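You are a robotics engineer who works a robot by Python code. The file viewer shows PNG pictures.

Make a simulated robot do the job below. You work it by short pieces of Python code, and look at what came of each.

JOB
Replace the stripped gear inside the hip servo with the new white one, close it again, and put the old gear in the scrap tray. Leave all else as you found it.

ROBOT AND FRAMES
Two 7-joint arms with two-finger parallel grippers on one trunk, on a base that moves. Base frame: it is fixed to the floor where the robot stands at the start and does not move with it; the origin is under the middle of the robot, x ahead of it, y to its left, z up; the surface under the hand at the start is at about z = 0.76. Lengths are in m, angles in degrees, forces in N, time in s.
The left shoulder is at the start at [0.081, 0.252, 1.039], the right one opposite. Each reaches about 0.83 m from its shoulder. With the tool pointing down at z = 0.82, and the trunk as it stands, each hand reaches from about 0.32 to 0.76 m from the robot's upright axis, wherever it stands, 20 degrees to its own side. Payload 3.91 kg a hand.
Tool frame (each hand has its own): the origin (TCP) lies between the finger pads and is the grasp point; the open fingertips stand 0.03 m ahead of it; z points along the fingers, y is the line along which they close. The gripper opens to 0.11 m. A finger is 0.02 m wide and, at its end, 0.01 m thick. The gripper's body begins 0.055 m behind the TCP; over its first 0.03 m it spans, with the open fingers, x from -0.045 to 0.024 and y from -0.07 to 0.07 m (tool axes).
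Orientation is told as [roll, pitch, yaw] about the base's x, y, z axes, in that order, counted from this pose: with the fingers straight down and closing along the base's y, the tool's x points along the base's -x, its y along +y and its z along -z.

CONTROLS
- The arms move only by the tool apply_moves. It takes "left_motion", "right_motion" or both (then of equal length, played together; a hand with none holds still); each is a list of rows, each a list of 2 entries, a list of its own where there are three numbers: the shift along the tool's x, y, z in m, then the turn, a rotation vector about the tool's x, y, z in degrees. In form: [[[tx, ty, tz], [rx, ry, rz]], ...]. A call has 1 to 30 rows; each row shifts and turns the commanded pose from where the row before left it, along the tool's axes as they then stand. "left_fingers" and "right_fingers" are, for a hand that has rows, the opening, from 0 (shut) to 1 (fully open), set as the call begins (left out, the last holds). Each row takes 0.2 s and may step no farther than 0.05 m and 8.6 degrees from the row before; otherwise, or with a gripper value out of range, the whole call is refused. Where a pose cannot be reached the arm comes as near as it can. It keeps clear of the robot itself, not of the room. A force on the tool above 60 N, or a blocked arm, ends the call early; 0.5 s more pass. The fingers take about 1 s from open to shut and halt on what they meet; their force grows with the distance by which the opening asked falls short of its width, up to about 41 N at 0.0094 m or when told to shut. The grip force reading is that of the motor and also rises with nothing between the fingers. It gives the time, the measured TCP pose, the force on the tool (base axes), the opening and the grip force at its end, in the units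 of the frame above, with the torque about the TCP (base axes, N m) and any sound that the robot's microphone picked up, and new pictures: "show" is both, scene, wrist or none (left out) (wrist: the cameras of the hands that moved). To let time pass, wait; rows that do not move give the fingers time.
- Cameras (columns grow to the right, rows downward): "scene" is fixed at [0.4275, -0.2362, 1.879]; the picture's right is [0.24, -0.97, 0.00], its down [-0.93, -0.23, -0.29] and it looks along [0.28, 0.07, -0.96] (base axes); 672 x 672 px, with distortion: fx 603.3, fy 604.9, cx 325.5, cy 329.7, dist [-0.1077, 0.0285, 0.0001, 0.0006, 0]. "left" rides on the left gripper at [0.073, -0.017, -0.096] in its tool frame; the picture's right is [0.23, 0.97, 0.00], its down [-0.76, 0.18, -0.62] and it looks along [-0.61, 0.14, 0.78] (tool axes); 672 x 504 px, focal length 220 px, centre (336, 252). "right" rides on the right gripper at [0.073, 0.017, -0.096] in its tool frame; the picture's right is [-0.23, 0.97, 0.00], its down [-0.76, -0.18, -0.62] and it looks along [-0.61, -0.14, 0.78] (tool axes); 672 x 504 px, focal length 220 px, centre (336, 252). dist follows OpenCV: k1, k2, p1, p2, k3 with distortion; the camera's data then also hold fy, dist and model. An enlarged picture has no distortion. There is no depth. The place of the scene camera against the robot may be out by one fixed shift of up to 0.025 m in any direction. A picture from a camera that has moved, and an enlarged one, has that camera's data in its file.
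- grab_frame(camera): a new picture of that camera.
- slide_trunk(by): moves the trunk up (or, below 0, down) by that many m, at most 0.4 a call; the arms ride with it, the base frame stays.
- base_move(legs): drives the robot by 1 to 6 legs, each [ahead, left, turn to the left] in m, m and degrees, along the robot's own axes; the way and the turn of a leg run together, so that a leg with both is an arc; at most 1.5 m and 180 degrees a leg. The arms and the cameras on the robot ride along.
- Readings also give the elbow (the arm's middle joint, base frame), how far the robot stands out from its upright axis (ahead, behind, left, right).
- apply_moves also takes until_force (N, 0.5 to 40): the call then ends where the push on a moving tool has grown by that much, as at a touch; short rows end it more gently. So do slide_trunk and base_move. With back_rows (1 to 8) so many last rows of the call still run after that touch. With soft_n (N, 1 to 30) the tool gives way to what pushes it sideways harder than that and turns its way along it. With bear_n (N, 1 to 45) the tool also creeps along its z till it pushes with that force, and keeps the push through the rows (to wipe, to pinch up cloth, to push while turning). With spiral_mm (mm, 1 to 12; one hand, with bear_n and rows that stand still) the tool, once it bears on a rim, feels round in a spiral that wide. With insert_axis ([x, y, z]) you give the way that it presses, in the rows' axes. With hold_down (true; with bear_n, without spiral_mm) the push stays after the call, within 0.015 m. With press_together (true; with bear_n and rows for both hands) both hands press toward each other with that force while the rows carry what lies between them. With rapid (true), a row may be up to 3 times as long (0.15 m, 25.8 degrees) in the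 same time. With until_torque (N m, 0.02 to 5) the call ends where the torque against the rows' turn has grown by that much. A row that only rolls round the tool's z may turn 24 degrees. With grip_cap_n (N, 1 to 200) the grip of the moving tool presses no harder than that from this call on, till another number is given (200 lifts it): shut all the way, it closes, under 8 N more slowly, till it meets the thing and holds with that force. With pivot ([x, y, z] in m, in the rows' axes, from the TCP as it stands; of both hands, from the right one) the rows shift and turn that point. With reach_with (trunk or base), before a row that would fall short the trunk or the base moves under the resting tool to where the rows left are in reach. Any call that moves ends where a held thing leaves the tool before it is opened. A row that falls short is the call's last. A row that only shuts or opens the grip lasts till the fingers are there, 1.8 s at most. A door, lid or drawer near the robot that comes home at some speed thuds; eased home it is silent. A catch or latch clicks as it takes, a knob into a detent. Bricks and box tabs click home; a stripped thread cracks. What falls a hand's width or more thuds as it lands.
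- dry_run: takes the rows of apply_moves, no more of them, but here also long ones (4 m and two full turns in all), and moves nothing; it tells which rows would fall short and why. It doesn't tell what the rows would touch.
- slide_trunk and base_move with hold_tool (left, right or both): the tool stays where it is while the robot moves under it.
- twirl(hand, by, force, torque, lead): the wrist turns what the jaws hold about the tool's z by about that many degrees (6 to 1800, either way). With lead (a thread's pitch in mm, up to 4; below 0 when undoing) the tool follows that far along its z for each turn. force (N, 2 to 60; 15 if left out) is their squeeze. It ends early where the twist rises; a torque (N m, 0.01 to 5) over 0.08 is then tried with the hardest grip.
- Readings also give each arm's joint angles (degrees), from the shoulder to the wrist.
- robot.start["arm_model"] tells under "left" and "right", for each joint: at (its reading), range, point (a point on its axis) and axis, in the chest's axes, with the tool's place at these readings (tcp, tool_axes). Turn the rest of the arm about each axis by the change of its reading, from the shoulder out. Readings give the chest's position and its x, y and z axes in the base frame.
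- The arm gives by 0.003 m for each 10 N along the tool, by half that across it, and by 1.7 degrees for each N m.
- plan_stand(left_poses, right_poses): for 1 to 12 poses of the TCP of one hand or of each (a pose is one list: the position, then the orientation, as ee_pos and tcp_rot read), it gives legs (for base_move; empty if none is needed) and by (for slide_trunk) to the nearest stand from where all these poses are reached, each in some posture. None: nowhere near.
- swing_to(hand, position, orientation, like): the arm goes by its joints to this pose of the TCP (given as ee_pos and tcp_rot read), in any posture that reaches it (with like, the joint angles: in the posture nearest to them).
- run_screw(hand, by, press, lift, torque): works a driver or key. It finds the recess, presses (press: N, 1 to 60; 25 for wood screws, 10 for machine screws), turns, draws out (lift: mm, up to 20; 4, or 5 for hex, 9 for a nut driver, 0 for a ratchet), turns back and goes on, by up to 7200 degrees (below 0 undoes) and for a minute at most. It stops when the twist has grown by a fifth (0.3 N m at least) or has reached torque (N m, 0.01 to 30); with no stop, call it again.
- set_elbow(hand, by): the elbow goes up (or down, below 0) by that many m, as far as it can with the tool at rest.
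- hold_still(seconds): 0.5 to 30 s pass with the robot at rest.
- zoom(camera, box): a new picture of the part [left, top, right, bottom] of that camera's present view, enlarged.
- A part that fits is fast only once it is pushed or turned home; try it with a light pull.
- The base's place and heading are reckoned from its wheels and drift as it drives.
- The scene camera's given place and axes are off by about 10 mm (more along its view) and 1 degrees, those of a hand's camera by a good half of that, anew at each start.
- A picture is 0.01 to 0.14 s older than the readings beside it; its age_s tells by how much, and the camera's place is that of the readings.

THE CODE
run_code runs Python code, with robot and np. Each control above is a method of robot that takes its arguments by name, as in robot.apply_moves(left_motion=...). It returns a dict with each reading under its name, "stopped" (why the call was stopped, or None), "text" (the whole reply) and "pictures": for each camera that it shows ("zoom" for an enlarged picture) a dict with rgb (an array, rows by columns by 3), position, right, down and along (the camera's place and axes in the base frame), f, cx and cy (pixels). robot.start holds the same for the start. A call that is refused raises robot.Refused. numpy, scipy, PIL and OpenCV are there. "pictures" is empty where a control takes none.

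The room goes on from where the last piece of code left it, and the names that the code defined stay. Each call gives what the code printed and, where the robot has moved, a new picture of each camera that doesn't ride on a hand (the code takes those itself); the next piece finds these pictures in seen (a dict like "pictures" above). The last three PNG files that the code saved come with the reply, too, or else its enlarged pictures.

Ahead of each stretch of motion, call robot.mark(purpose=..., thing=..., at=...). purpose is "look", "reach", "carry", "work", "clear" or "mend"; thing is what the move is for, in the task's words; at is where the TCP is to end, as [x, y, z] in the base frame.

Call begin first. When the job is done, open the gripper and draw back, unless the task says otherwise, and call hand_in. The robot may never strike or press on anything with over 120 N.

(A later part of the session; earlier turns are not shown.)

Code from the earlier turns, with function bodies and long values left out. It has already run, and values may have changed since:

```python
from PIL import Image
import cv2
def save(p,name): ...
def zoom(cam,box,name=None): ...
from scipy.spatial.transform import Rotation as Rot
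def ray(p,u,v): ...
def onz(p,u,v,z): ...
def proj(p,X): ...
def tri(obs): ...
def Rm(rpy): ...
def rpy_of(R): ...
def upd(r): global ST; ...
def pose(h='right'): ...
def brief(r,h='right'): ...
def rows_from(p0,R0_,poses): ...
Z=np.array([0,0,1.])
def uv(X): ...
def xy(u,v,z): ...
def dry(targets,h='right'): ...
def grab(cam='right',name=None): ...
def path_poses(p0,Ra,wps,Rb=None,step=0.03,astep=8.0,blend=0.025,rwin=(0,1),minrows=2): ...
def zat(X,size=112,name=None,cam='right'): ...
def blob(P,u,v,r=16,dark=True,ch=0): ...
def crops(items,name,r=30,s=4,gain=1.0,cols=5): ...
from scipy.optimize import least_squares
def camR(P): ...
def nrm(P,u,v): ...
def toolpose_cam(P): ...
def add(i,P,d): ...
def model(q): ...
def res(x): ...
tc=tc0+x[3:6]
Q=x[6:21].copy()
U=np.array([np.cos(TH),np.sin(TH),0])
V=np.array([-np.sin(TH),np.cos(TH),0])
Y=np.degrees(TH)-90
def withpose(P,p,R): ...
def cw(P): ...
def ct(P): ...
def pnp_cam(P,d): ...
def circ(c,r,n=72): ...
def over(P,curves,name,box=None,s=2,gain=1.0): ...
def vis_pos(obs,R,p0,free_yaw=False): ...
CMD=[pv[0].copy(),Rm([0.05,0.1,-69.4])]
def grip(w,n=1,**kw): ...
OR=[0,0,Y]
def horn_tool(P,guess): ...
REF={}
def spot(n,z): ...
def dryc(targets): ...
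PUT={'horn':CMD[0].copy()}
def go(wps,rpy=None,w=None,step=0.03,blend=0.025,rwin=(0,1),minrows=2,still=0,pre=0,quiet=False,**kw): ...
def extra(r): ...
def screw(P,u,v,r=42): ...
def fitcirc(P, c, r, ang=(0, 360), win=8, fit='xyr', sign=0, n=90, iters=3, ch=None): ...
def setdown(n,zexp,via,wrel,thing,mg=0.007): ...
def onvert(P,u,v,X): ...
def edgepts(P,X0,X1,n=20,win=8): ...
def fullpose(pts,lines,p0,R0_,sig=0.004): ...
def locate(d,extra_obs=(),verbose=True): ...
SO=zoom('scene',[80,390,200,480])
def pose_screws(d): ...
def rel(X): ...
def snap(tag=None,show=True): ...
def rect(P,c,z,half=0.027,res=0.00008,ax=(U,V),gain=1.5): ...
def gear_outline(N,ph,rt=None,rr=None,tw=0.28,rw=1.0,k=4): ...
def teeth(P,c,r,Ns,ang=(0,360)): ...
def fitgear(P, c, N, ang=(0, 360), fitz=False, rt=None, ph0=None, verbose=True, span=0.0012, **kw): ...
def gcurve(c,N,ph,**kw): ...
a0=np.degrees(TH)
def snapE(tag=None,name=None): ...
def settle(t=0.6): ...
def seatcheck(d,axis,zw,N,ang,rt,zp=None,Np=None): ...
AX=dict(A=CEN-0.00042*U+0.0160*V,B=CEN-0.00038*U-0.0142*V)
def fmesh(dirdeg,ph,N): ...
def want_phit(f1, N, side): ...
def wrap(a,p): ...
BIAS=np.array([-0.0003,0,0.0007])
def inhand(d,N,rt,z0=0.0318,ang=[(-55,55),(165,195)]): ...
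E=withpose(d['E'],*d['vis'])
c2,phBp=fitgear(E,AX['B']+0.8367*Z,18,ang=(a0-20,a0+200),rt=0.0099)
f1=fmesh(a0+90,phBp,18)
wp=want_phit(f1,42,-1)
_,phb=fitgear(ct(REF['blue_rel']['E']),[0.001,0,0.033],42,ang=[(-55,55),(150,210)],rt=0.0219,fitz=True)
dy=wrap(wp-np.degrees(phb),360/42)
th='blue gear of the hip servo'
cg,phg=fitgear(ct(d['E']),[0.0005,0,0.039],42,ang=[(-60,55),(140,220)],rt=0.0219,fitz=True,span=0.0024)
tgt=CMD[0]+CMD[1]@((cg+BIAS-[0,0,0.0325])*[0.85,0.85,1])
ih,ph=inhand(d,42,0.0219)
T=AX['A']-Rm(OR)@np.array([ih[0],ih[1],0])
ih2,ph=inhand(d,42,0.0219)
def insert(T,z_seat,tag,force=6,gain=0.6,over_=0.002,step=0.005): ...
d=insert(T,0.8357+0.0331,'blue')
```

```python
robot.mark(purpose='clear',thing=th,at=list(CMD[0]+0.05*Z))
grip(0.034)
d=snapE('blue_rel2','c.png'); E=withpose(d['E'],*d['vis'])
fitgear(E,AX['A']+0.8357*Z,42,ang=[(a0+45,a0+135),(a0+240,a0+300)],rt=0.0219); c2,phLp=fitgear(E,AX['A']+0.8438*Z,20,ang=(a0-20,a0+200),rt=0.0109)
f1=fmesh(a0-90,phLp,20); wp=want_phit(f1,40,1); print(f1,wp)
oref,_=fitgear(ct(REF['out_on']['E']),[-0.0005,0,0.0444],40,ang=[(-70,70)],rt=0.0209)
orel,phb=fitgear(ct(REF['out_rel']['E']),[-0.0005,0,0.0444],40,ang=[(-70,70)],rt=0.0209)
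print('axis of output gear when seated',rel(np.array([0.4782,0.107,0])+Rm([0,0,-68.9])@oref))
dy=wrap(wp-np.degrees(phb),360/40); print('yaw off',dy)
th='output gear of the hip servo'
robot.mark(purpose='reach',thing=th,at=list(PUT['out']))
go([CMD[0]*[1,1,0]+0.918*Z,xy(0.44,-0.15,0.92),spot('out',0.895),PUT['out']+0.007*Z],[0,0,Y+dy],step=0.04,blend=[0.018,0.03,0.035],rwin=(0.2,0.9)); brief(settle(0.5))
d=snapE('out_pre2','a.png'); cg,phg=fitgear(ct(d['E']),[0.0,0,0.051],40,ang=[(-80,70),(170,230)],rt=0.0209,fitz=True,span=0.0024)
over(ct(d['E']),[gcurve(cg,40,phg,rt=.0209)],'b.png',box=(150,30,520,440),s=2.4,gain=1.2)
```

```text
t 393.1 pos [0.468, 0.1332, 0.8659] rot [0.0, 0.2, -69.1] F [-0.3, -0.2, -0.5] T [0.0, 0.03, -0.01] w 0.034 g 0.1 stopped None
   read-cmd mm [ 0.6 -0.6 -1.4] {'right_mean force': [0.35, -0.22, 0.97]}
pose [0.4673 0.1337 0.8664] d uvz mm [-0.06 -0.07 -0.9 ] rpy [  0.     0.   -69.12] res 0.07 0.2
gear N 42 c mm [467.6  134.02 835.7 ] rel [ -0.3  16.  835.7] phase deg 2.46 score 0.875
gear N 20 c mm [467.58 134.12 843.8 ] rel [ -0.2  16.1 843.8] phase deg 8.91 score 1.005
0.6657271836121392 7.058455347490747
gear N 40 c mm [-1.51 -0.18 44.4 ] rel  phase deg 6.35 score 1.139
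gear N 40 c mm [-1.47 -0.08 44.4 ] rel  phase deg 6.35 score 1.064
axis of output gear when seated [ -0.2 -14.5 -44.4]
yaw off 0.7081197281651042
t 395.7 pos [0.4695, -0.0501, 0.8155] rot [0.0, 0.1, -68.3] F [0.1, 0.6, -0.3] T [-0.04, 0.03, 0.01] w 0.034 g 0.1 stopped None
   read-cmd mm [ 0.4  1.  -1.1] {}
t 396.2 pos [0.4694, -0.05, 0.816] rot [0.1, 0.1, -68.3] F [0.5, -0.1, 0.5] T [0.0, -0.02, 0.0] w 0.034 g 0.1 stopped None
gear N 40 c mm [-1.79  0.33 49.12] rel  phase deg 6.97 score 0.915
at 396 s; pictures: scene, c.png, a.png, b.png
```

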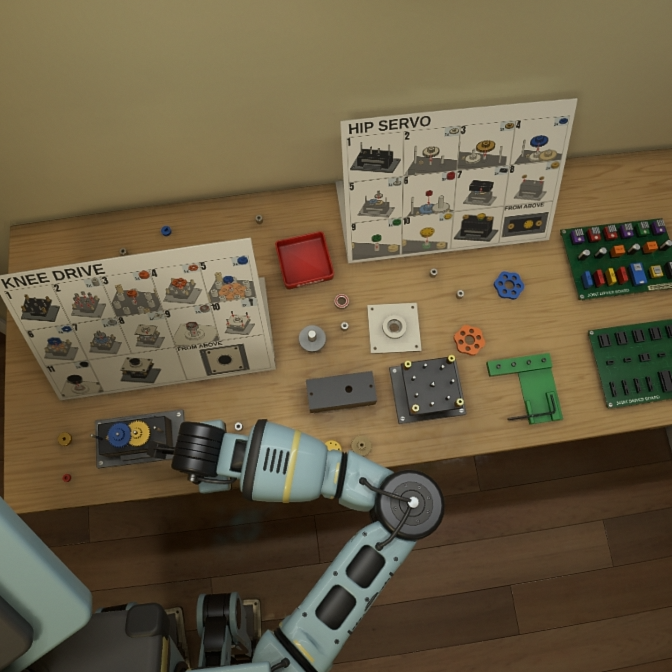

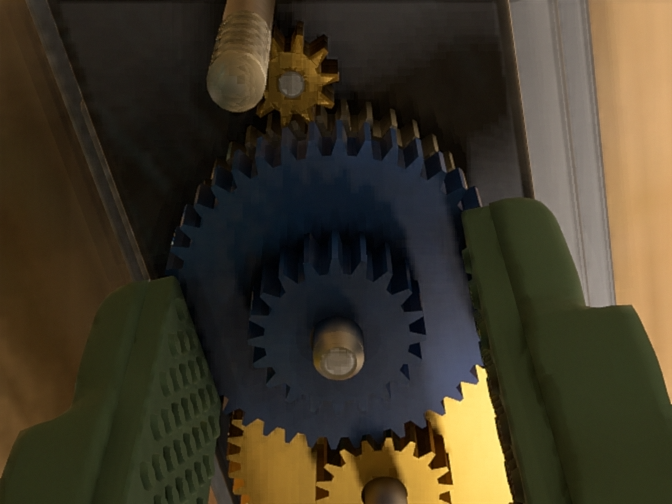

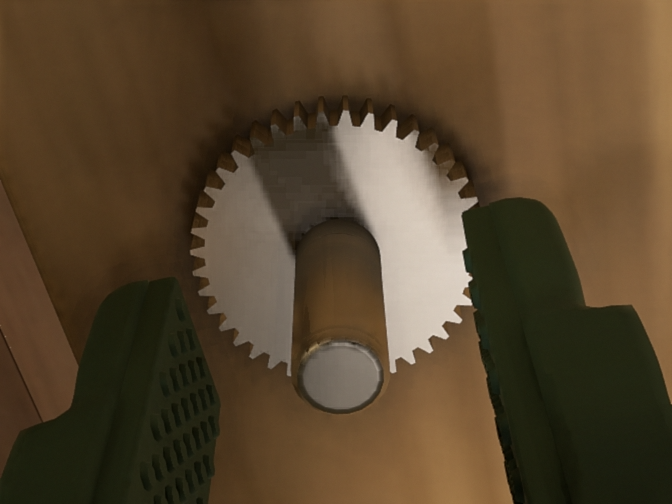

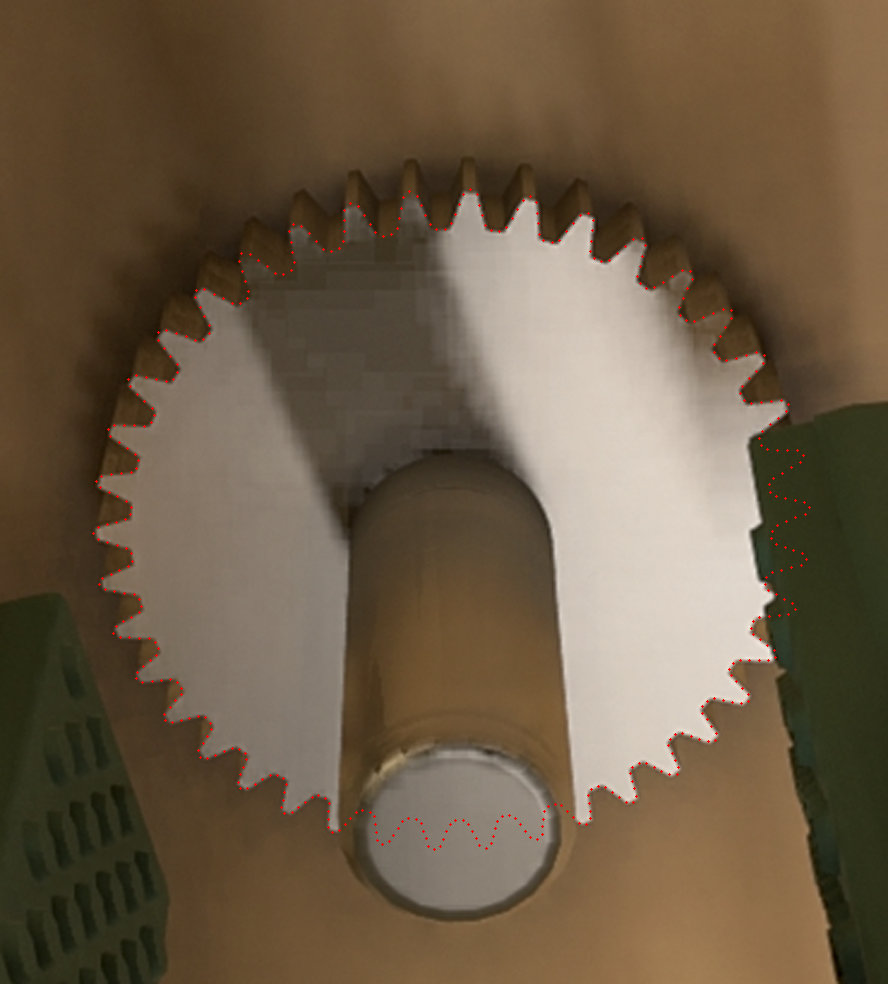

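```python
tgt=CMD[0]+CMD[1]@((cg+BIAS-[0,0,0.044])*[0.85,0.85,1])
go([tgt],step=0.005,still=1)
grip(0.0,grip_cap_n=25)
d=snapE('out_on2','a.png'); ih,ph=inhand(d,40,0.0209,0.0435,[(-70,70)]); ihb,_=fitgear(ct(d['E']),[-0.0005,0,0.044],40,ang=[(-70,70)],rt=0.0209)
print(fitcirc(ct(d['A']),[0,0,0.0095],0.005,sign=-1,win=12))
T=AX['B']-Rm(OR)@np.array([ihb[0],ihb[1],0])
robot.mark(purpose='carry',thing=th,at=list(T+0.886*Z))
go([tgt*[1,1,0]+0.935*Z,T+0.938*Z,T+0.9015*Z],OR,step=0.035,blend=[0.04,0.02]); brief(settle(0.8))
d=snapE('out_hover','b.png'); save(d['C'],'c.png'); fitgear(ct(d['E']),[-0.0005,0,0.044],40,ang=[(-70,70)],rt=0.0209)
```

```text
t 397.0 pos [0.4721, -0.0513, 0.8094] rot [0.1, 0.1, -68.3] F [0.3, 0.1, -0.6] T [-0.01, 0.01, -0.01] w 0.034 g 0.0 stopped None
   read-cmd mm [ 2.1  1.3 -1.4] {}
t 399.2 pos [0.4721, -0.0513, 0.8094] rot [0.0, 0.1, -68.3] F [0.0, 0.7, 0.0] T [0.0, 0.01, 0.0] w 0.0111 g 20.4 stopped None
   read-cmd mm [ 2.1  1.3 -1.4] {'right_mean force': [-0.19, -0.01, 0.11]}
gear N 40 c mm [ 0.77  0.17 43.14] rel  phase deg 6.98 score 0.975
gear N 40 c mm [ 0.43  0.09 44.  ] rel  phase deg 6.97 score 0.953
circle mm [2.01 0.35 9.5 ] r 4.46 med res mm 0.034
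(array([0.002 , 0.0003, 0.0095]), np.float64(0.004460491779682263))
t 402.0 pos [0.4778, 0.1071, 0.9016] rot [0.0, 0.2, -68.6] F [-0.6, 0.0, -1.0] T [-0.03, -0.01, 0.0] w 0.0111 g 24.4 stopped None
   read-cmd mm [-0.5  1.8  0.1] {}
t 402.8 pos [0.4779, 0.1068, 0.9017] rot [0.0, 0.3, -68.6] F [-0.9, 0.4, -1.1] T [0.0, 0.04, -0.01] w 0.0111 g 24.5 stopped None
pose [0.4778 0.1056 0.9014] d uvz mm [-0.42  0.53 -0.14] rpy [  0.    -0.   -69.02] res 0.33 2.9
gear N 40 c mm [ 0.45  0.05 44.  ] rel  phase deg 6.99 score 0.965
at 403 s; pictures: scene, a.png, b.png, c.png
```

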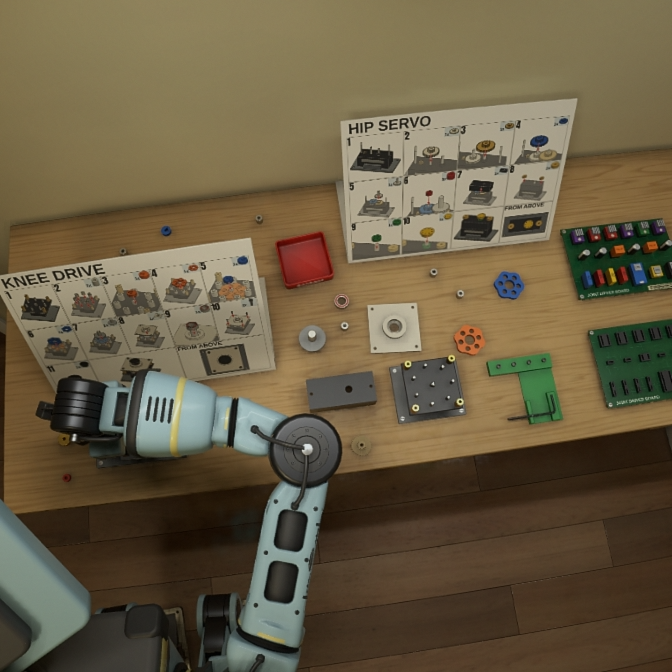

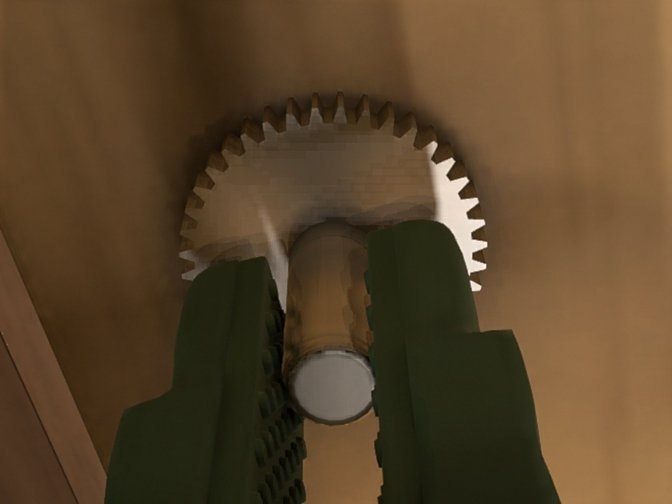

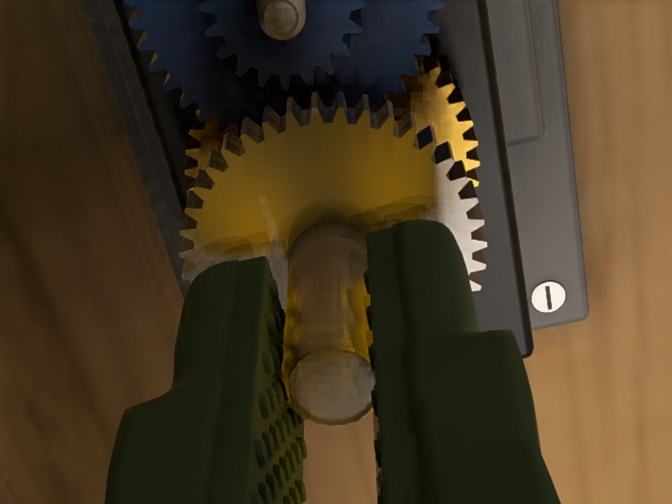

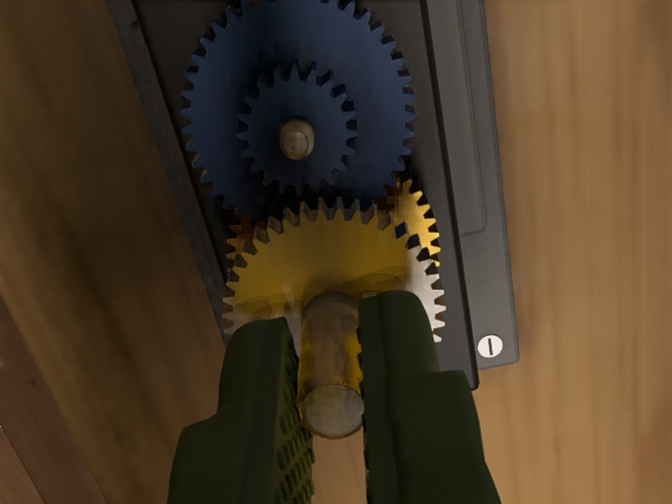

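```python
d=insert(T-0.0002*V+0.0001*U,0.842+0.044,'out'); save(d['C'],'b.png'); fitgear(ct(d['E']),[-0.0005,0,0.044],40,ang=[(-70,70)],rt=0.0209)
```

```text
xy err mm [ 0.52 -0.73 -0.  ]
t 404.6 pos [0.4787, 0.1047, 0.8862] rot [0.0, 0.2, -68.6] F [0.6, -0.9, 0.2] T [-0.05, -0.04, 0.02] w 0.0111 g 24.6 stopped stopped in row 5 (right hand): the force on the tool changed by as much as was asked; the commanded pose now lies on the row's line, as far along as the tool got
   read-cmd mm [-0.1 -0.3  0. ] {}
pose [0.478  0.1055 0.887 ] d uvz mm [-0.6   0.73  0.81] rpy [  0.01  -0.   -68.97] res 0.34 3.2
height over seat mm 1.01
gear N 40 c mm [ 0.45  0.05 44.  ] rel  phase deg 7.0 score 1.149
at 405 s; pictures: scene, a.png, b.png
```

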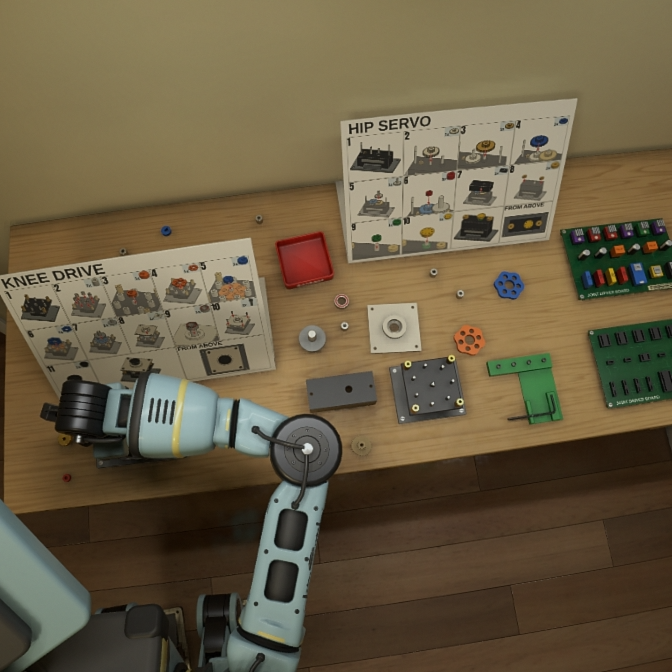

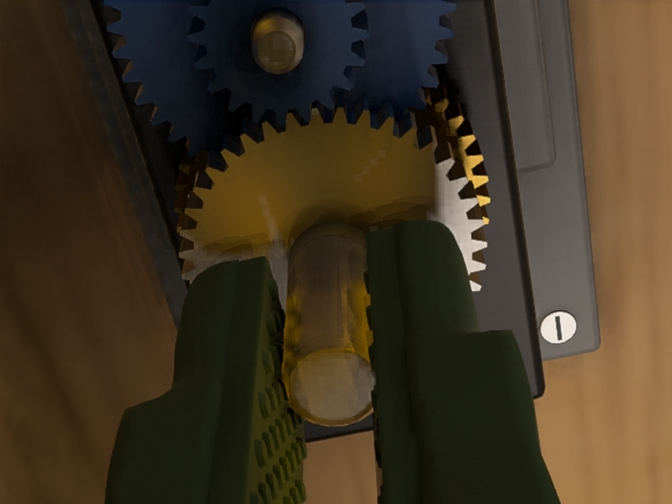

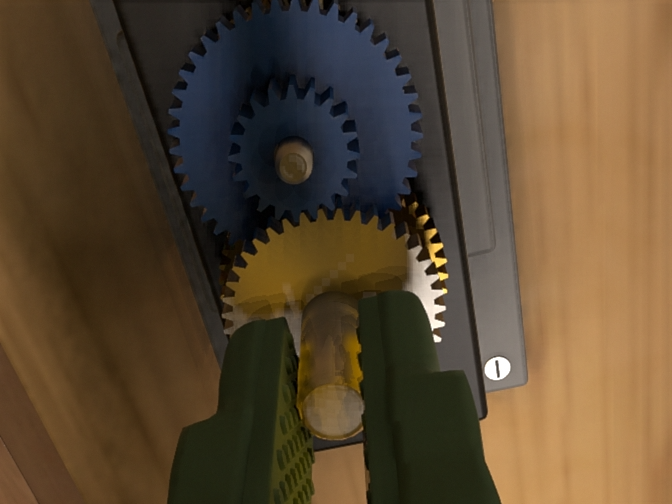

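```python
robot.mark(purpose='clear',thing=th,at=list(CMD[0]+0.04*Z))
grip(0.028)
d=snapE('out_rel2','c.png'); E=withpose(d['E'],*d['vis'])
c,_=fitgear(E,AX['B']+0.842*Z,40,ang=[(a0+20,a0+160)],rt=0.0209)
o=REF['out_pre']; vo=fullpose(pose_screws(o)[:2],[],*o['cmd'],sig=0.001); fitgear(withpose(o['C'],*vo),AX['B']+0.842*Z,40,ang=[(a0+20,a0+160)],rt=0.0209)
fitgear(withpose(d['C'],*d['vis']),AX['B']+0.842*Z,40,ang=[(a0+20,a0+160)],rt=0.0209)
if abs(rel(c)[1]+14.4)<0.45:
    th='red spacer of the hip servo'
    robot.mark(purpose='reach',thing=th,at=list(PUT['red']))
    go([CMD[0]*[1,1,0]+0.925*Z,spot('red',0.922),PUT['red']+0.008*Z],OR,step=0.035,blend=[0.015,0.035]); brief(settle(0.5))
    d=snapE('red_pre2'); save(d['A'],'a.png')
    At=ct(d['A']); cr0,_=fitcirc(ct(REF['red_rel']['A']),[-0.001,0,0.0225],0.007,win=10)
    cr,rr=fitcirc(At,[-0.001,0,0.0305],0.007,win=16,iters=4); over(At,[circ(cr,rr)],'b.png',box=(150,30,480,330),s=3,gain=1.8)
```

```text
t 405.1 pos [0.4786, 0.1047, 0.8861] rot [0.0, 0.2, -68.6] F [0.7, -0.2, 1.1] T [-0.02, -0.01, -0.03] w 0.0278 g 0.1 stopped None
   read-cmd mm [-0.2 -0.3 -0.1] {'right_mean force': [0.33, 0.11, -0.03]}
pose [0.4779 0.1054 0.8869] d uvz mm [-0.69  0.74  0.7 ] rpy [  0.01  -0.   -68.97] res 0.34 3.2
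gear N 40 c mm [477.83 105.47 842.  ] rel [ -0.9 -14.3 842. ] phase deg 4.93 score 1.041
pose [0.478  0.1065 0.8864] d uvz mm [-0.33  0.66  0.4 ] rpy [  0.    -0.   -69.06] res 0.24 1.0
gear N 40 c mm [478.13 105.36 842.  ] rel [ -0.6 -14.5 842. ] phase deg 5.46 score 0.949
gear N 40 c mm [477.78 105.49 842.  ] rel [ -0.9 -14.2 842. ] phase deg 4.89 score 0.938
t 408.1 pos [0.3713, 0.2328, 0.7988] rot [0.0, 0.3, -69.2] F [-0.6, 0.2, -0.8] T [0.0, -0.02, -0.02] w 0.0278 g 0.1 stopped None
   read-cmd mm [-0.1  0.   1.3] {}
t 408.6 pos [0.3711, 0.2328, 0.799] rot [0.0, 0.3, -69.2] F [0.0, -0.1, -0.1] T [-0.01, 0.01, -0.01] w 0.0278 g 0.0 stopped None
circle mm [-0.75 -0.   22.5 ] r 7.03 med res mm 0.037
circle mm [ 0.29 -0.03 30.5 ] r 7.0 med res mm 0.043
at 409 s; pictures: scene, c.png, a.png, b.png
```

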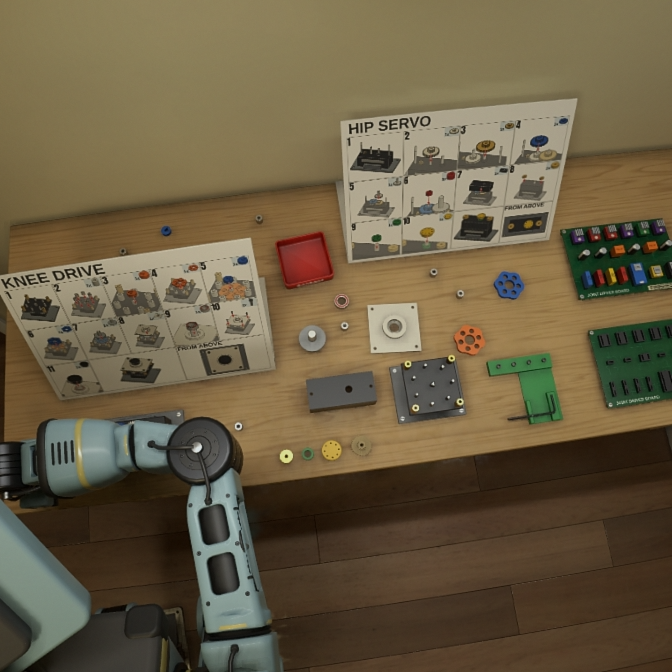

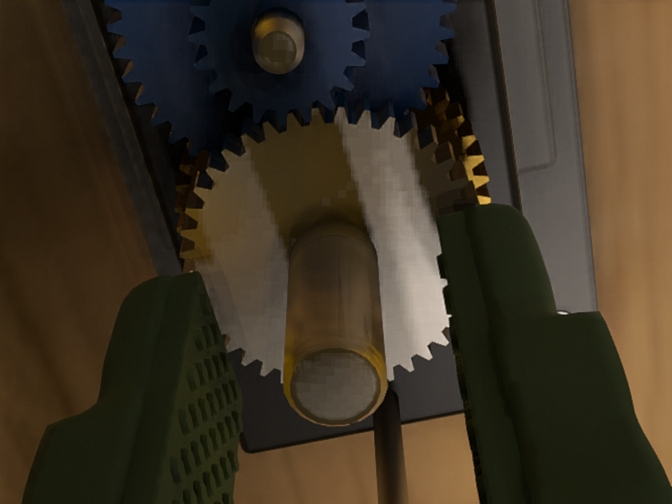

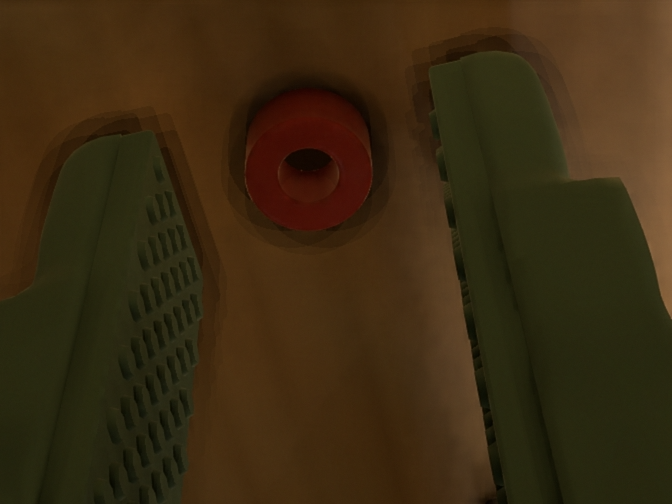

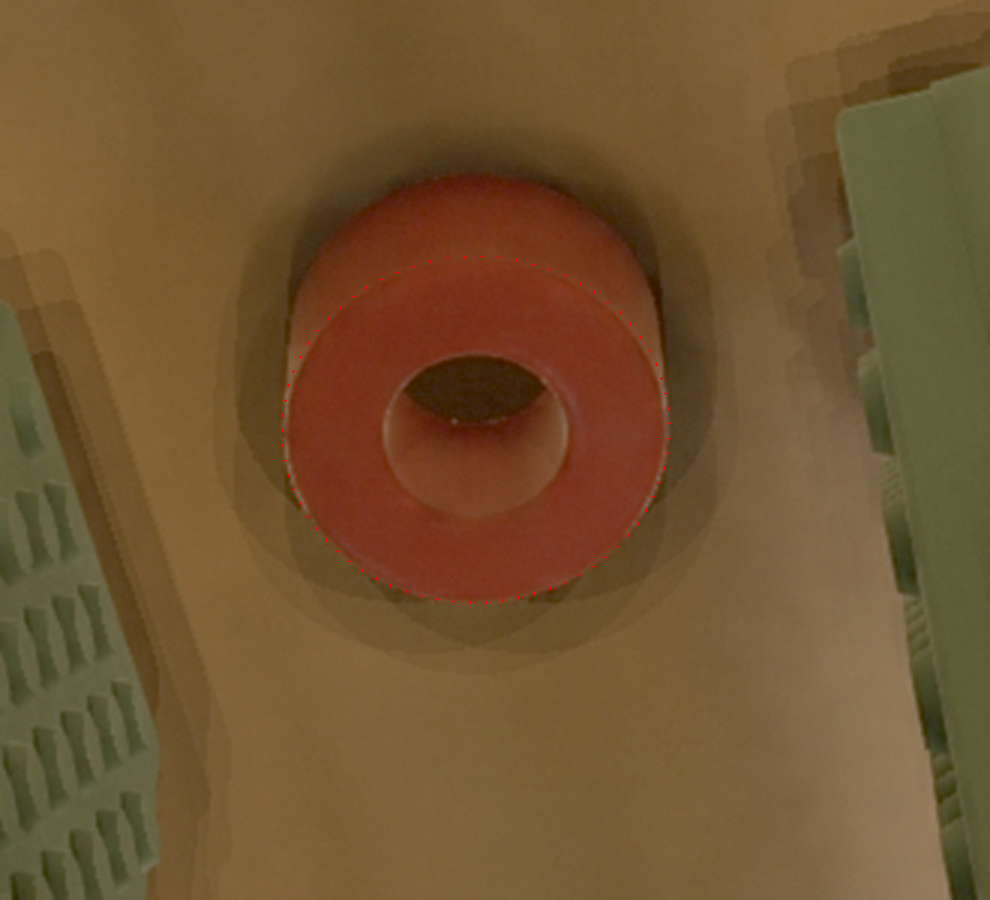

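```python
tgt=CMD[0]-0.0072*Z
go([tgt],step=0.005,still=1)
grip(0.0,grip_cap_n=18)
d=snapE('red_on2'); save(d['A'],'a.png'); ihr,_=fitcirc(ct(d['A']),[0,0,0.0237],0.00703,win=8,ang=(-50,50),fit='xy'); ihr2,_=fitcirc(ct(d['A']),[0,0,0.0237],0.0034,win=8,fit='xyr')
ihq,_=fitcirc(ct(REF['red_up']['A']),[-0.0008,0,0.0225],0.0034,win=8,fit='xyr')
T=AX['A']-Rm(OR)@np.array([ihr2[0],ihr2[1],0])
robot.mark(purpose='carry',thing=th,at=list(T+0.876*Z))
go([tgt*[1,1,0]+0.918*Z,T+0.918*Z,T+0.887*Z],OR,step=0.035,blend=[0.035,0.015]); brief(settle(0.8))
d=snapE('red_hover','b.png'); save(d['A'],'c.png'); fitcirc(ct(d['A']),ihr2,0.0034,win=8,fit='xyr')
```

```text
t 409.5 pos [0.3705, 0.2327, 0.7928] rot [0.0, 0.3, -69.2] F [0.1, 0.3, -0.6] T [-0.01, 0.01, 0.01] w 0.0278 g 0.2 stopped None
   read-cmd mm [-0.9 -0.1  2.5] {}
t 410.7 pos [0.3704, 0.2326, 0.7927] rot [0.0, 0.3, -69.2] F [0.5, 0.1, 0.0] T [-0.01, -0.02, -0.03] w 0.0129 g 16.3 stopped None
   read-cmd mm [-1.  -0.2  2.4] {'right_mean force': [0.19, 0.19, -0.16]}
circle mm [-0.14  0.08 23.7 ] r 7.03 med res mm 0.036
circle mm [-0.07  0.1  23.7 ] r 3.33 med res mm 0.027
circle mm [-1.09 -0.07 22.5 ] r 3.52 med res mm 0.05
t 413.5 pos [0.4691, 0.135, 0.8882] rot [0.0, 0.3, -69.1] F [-0.8, -0.2, -0.8] T [-0.01, -0.03, 0.05] w 0.0129 g 16.6 stopped None
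   read-cmd mm [1.7 1.1 1.2] {}
t 414.3 pos [0.4692, 0.1351, 0.8886] rot [0.0, 0.3, -69.2] F [-0.2, 0.6, -0.3] T [-0.03, 0.0, -0.01] w 0.0129 g 16.6 stopped None
pose [0.4671 0.1341 0.8888] d uvz mm [-0.16  0.27  1.76] rpy [  0.     0.   -69.12] res 0.11 0.4
circle mm [-0.09  0.07 23.7 ] r 3.38 med res mm 0.045
at 414 s; pictures: scene, a.png, b.png, c.png
```

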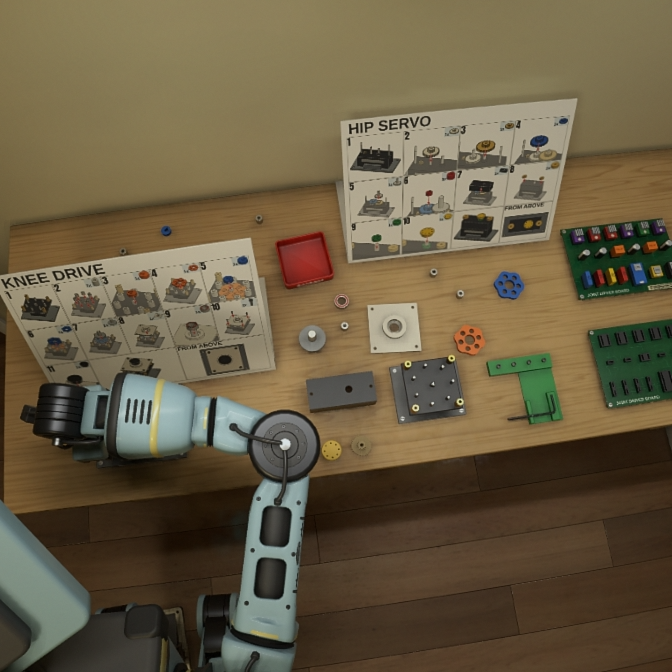

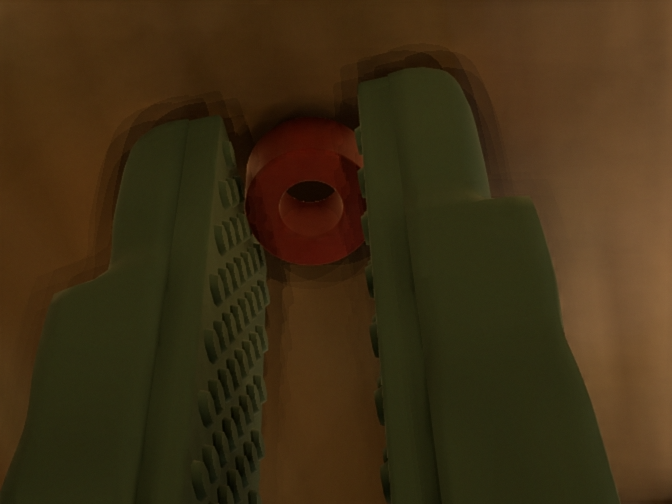

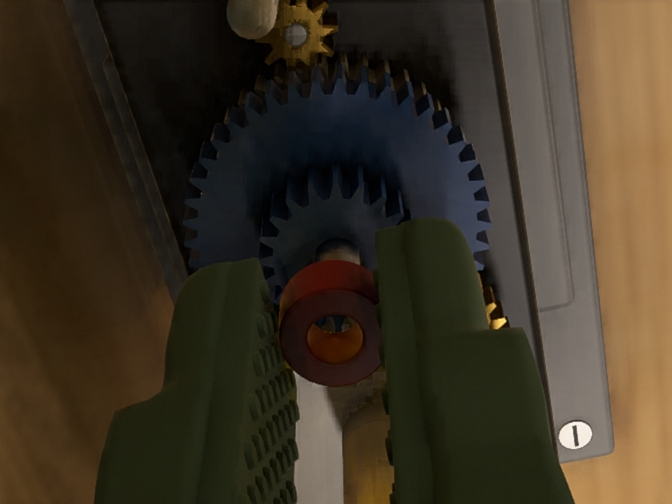

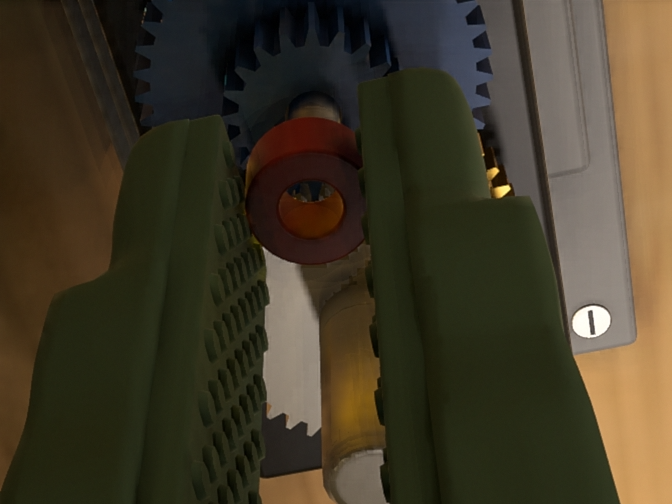

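```python
d=insert(T-0.0001*V+0.0001*U,0.8518+0.0237,'red',force=5,over_=0.0015); save(d['A'],'b.png')
```

```text
xy err mm [ 0.26 -0.37 -0.  ]
t 415.9 pos [0.4684, 0.1353, 0.8762] rot [0.0, 0.3, -69.2] F [0.4, 0.2, 0.3] T [0.01, 0.02, 0.03] w 0.0129 g 16.2 stopped stopped in row 5 (right hand): the force on the tool changed by as much as was asked; the commanded pose now lies on the row's line, as far along as the tool got
   read-cmd mm [0.8 1.5 0. ] {}
pose [0.4673 0.1346 0.8762] d uvz mm [0.06 0.88 0.01] rpy [  0.     0.   -69.12] res 0.08 0.3
height over seat mm 0.71
at 416 s; pictures: scene, a.png, b.png
```

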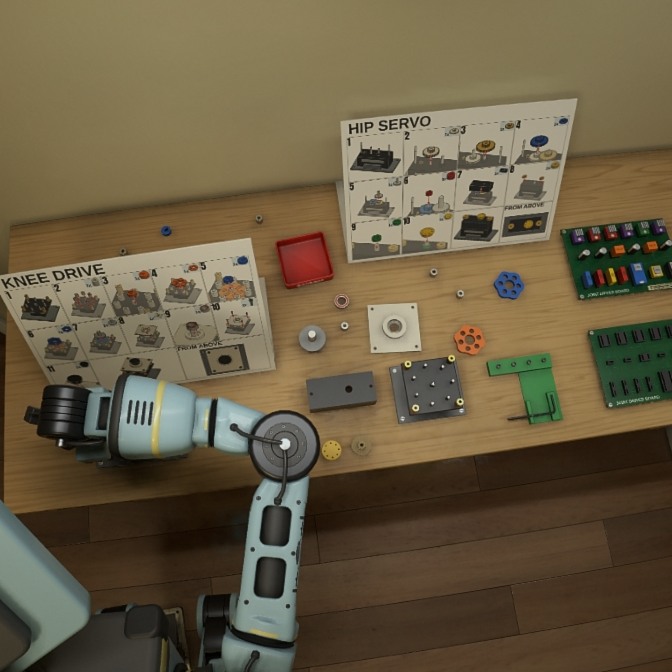

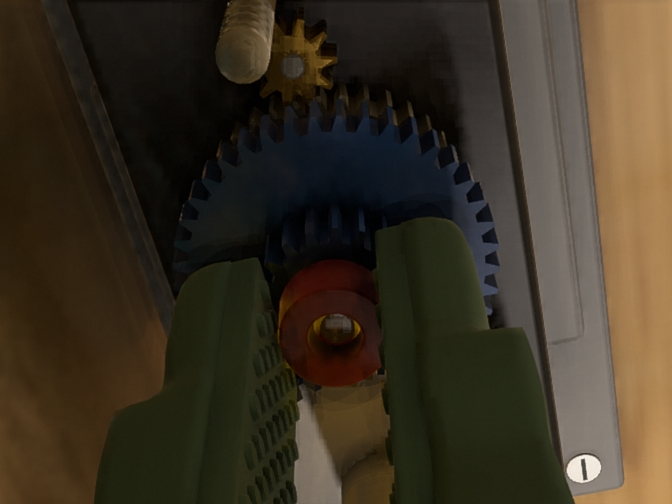

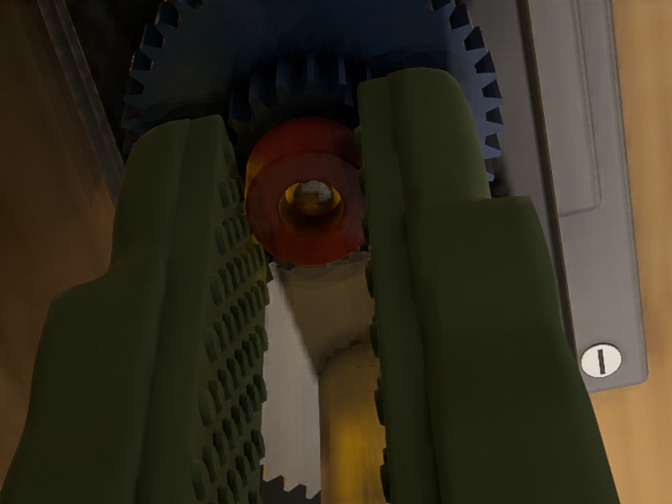

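```python
robot.mark(purpose='clear',thing=th,at=list(CMD[0]+0.045*Z))
grip(0.028)
d=snapE('red_rel2'); q=d['vis'][0]; c,_=fitcirc(withpose(d['A'],*d['vis']),AX['A']+0.8518*Z,0.007,win=8); print(rel(c))
o=REF['red_on']; vo=fullpose(pose_screws(o)[:2],[],*o['cmd'],sig=0.001); c,_=fitcirc(withpose(o['A'],*vo),AX['A']+0.8518*Z,0.0034,win=8); print('orig',rel(c))
th='lid of the hip servo'
robot.mark(purpose='reach',thing=th,at=list(PUT['lid']))
go([CMD[0]*[1,1,0]+0.928*Z,xy(0.49,-0.20,0.93),spot('lid',0.90),PUT['lid']+0.009*Z],OR,w=0.072,step=0.04,blend=[0.018,0.05,0.04]); brief(settle(0.6))
d=snapE('lid_pre2'); d['D']=zoom('right',[220,90,420,240],'b.png'); grab('right','c.png')
SO2=zoom('scene',[80,390,200,480])
Image.fromarray(np.vstack([cv2.resize(P['rgb'][200:460,50:550],None,fx=2,fy=2,interpolation=cv2.INTER_CUBIC) for P in (SO,SO2)])).save('a.png')
```

```text
t 416.5 pos [0.4684, 0.1353, 0.8761] rot [0.1, 0.3, -69.2] F [0.8, -0.4, -0.9] T [-0.02, -0.04, 0.0] w 0.028 g 0.0 stopped None
   read-cmd mm [ 0.8  1.5 -0.1] {'right_mean force': [0.39, -0.01, 0.23]}
pose [0.4673 0.1347 0.8762] d uvz mm [ 0.02  0.93 -0.03] rpy [  0.     0.   -69.12] res 0.07 0.2
circle mm [467.48 134.2  851.8 ] r 7.0 med res mm 0.04
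[ -0.3  16.3 851.8]
pose [0.4673 0.1346 0.8743] d uvz mm [-0.29  0.71 -0.71] rpy [ -0.     0.   -69.07] res 0.19 0.8
circle mm [467.7 134.  851.8] r 3.23 med res mm 0.102
orig [ -0.2  16.  851.8]
t 420.7 pos [0.6432, -0.2235, 0.8134] rot [0.0, 0.3, -69.2] F [-0.1, 0.0, -0.5] T [0.01, 0.0, 0.0] w 0.0719 g 0.1 stopped None
   read-cmd mm [ 0.5  2.1 -1.9] {}
t 421.3 pos [0.6432, -0.2234, 0.8137] rot [0.0, 0.3, -69.2] F [0.4, 0.3, 0.1] T [-0.01, 0.02, 0.01] w 0.0719 g 0.0 stopped None
at 421 s; pictures: scene, b.png, c.png, a.png
```

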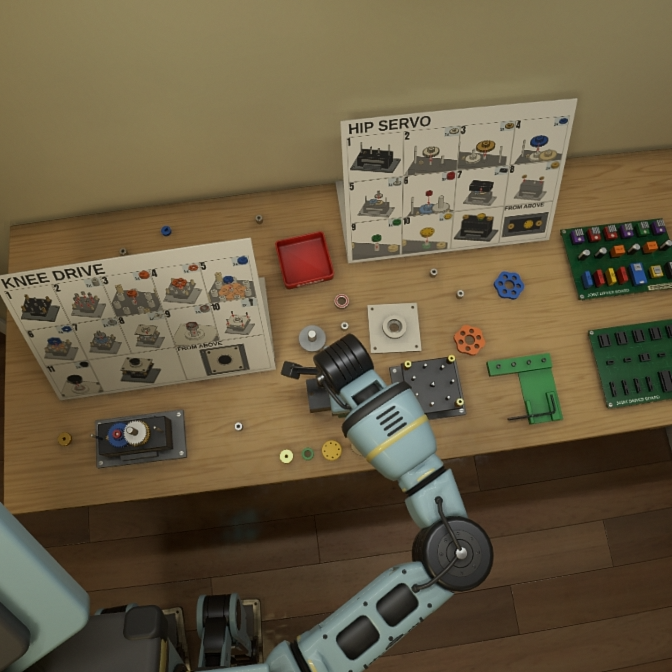

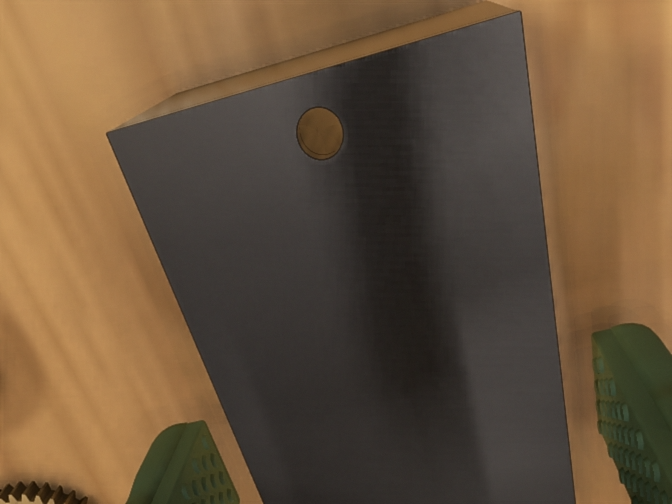

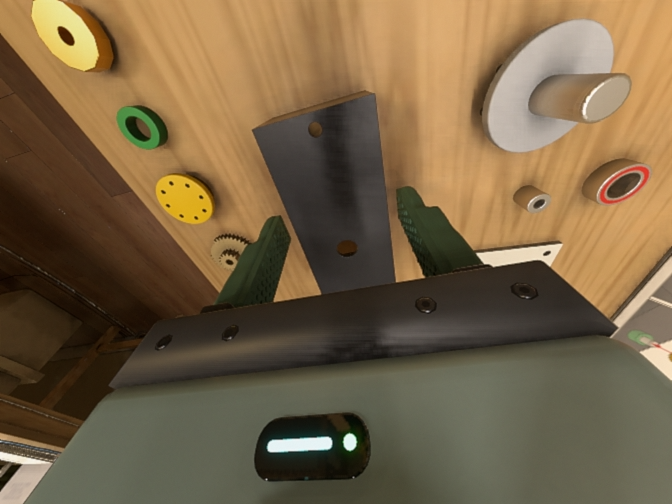

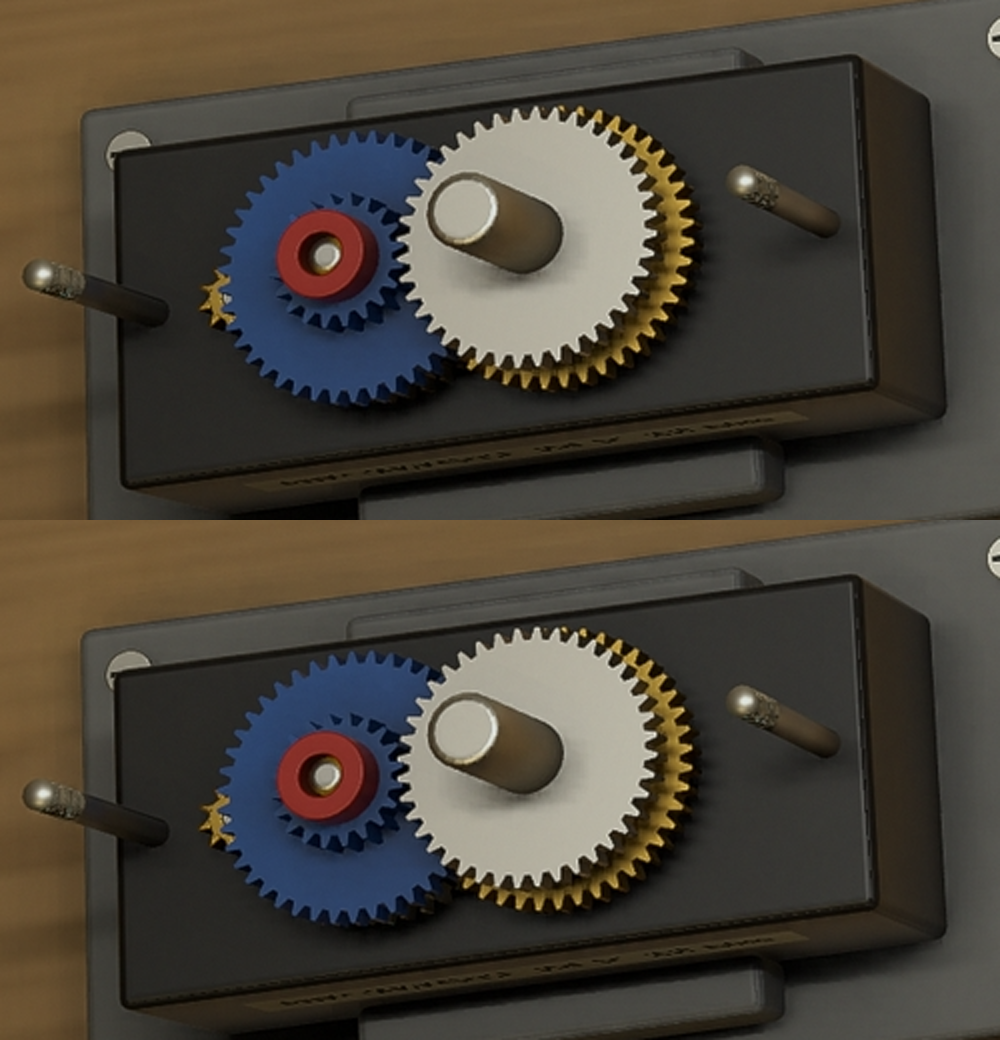

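```python
def lid_tool(P,g,name=None,tilt=False):
    Pt=ct(P); la,lb=Q[6],Q[7]; y=np.r_[np.array(g,float),0,0]
    def corners(y):
        R=Rot.from_euler('zxy',y[3:6]).as_matrix(); return [y[:3]+R@np.array(c) for c in ([lb,-la,0],[lb,la,0],[-0.02,-la,0],[-0.02,la,0])]
    for win in (14,5,3):
        c=corners(y); L=[(0,1),(0,2),(1,3)]
        E=[edgepts(Pt,c[a]+(c[b]-c[a])*.04,c[b]-(c[b]-c[a])*.04,40,win if (a,b)!=(0,1) else min(win,6)) for a,b in L]
        def f(t):
            c=corners(t); e=[]
            for (a,b),Es in zip(L,E):
                A,B=proj(Pt,np.array([c[a],c[b]])); tt=(B-A)/np.linalg.norm(B-A); e+=list((Es-A)@[-tt[1],tt[0]])
            return np.r_[e,t[4:]/(0.02 if tilt else 1e-5)]
        s=least_squares(f,y,x_scale=1e-3,loss='cauchy',f_scale=0.5); y=s.x
    print('lid in tool mm',(y[:3]*1e3).round(2),'deg',np.degrees(y[3:]).round(2),'res',np.median(np.abs(s.fun)).round(2))
    if name: c=corners(y); over(Pt,[np.linspace(c[a],c[b],60) for a,b in L],name,s=1.5,gain=1.5)
    return y
def lid_guess(P,a,b):
    Pt=ct(P); A,B=onz(Pt,*a,0.01),onz(Pt,*b,0.01); k=2*Q[6]/np.linalg.norm(A-B); A=tc+(A-tc)*k; B=tc+(B-tc)*k; m=(A+B)/2; return [m[0]-Q[7],m[1],m[2],0]
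g0=lid_guess(REF['lid_rel']['D'],(73,129),(521,-1)); print(g0)
for k in('lid_on','lid_up','lid_down','lid_rel'): yl=lid_tool(REF[k]['D'],g0,'a.png' if k=='lid_on' else None); REF[k]['y']=yl
yn=lid_tool(d['D'],lid_guess(d['D'],(107,133),(521,11)),'b.png')
```

```text
[np.float64(7.056173226979712e-06), np.float64(0.000257585244878563), np.float64(0.006890374253655865), 0]
lid in tool mm [ 0.19 -0.09  6.53] deg [0.31 0.   0.  ] res 0.27
lid in tool mm [ 0.17 -0.11  6.57] deg [ 0.33 -0.    0.  ] res 0.26
lid in tool mm [0.24 0.03 6.51] deg [0.15 0.   0.  ] res 0.22
lid in tool mm [0.2  0.04 6.44] deg [0.14 0.   0.  ] res 0.24
lid in tool mm [-1.68  1.18 14.32] deg [-0.03  0.   -0.  ] res 0.24
at 421 s; pictures: a.png, b.png
```

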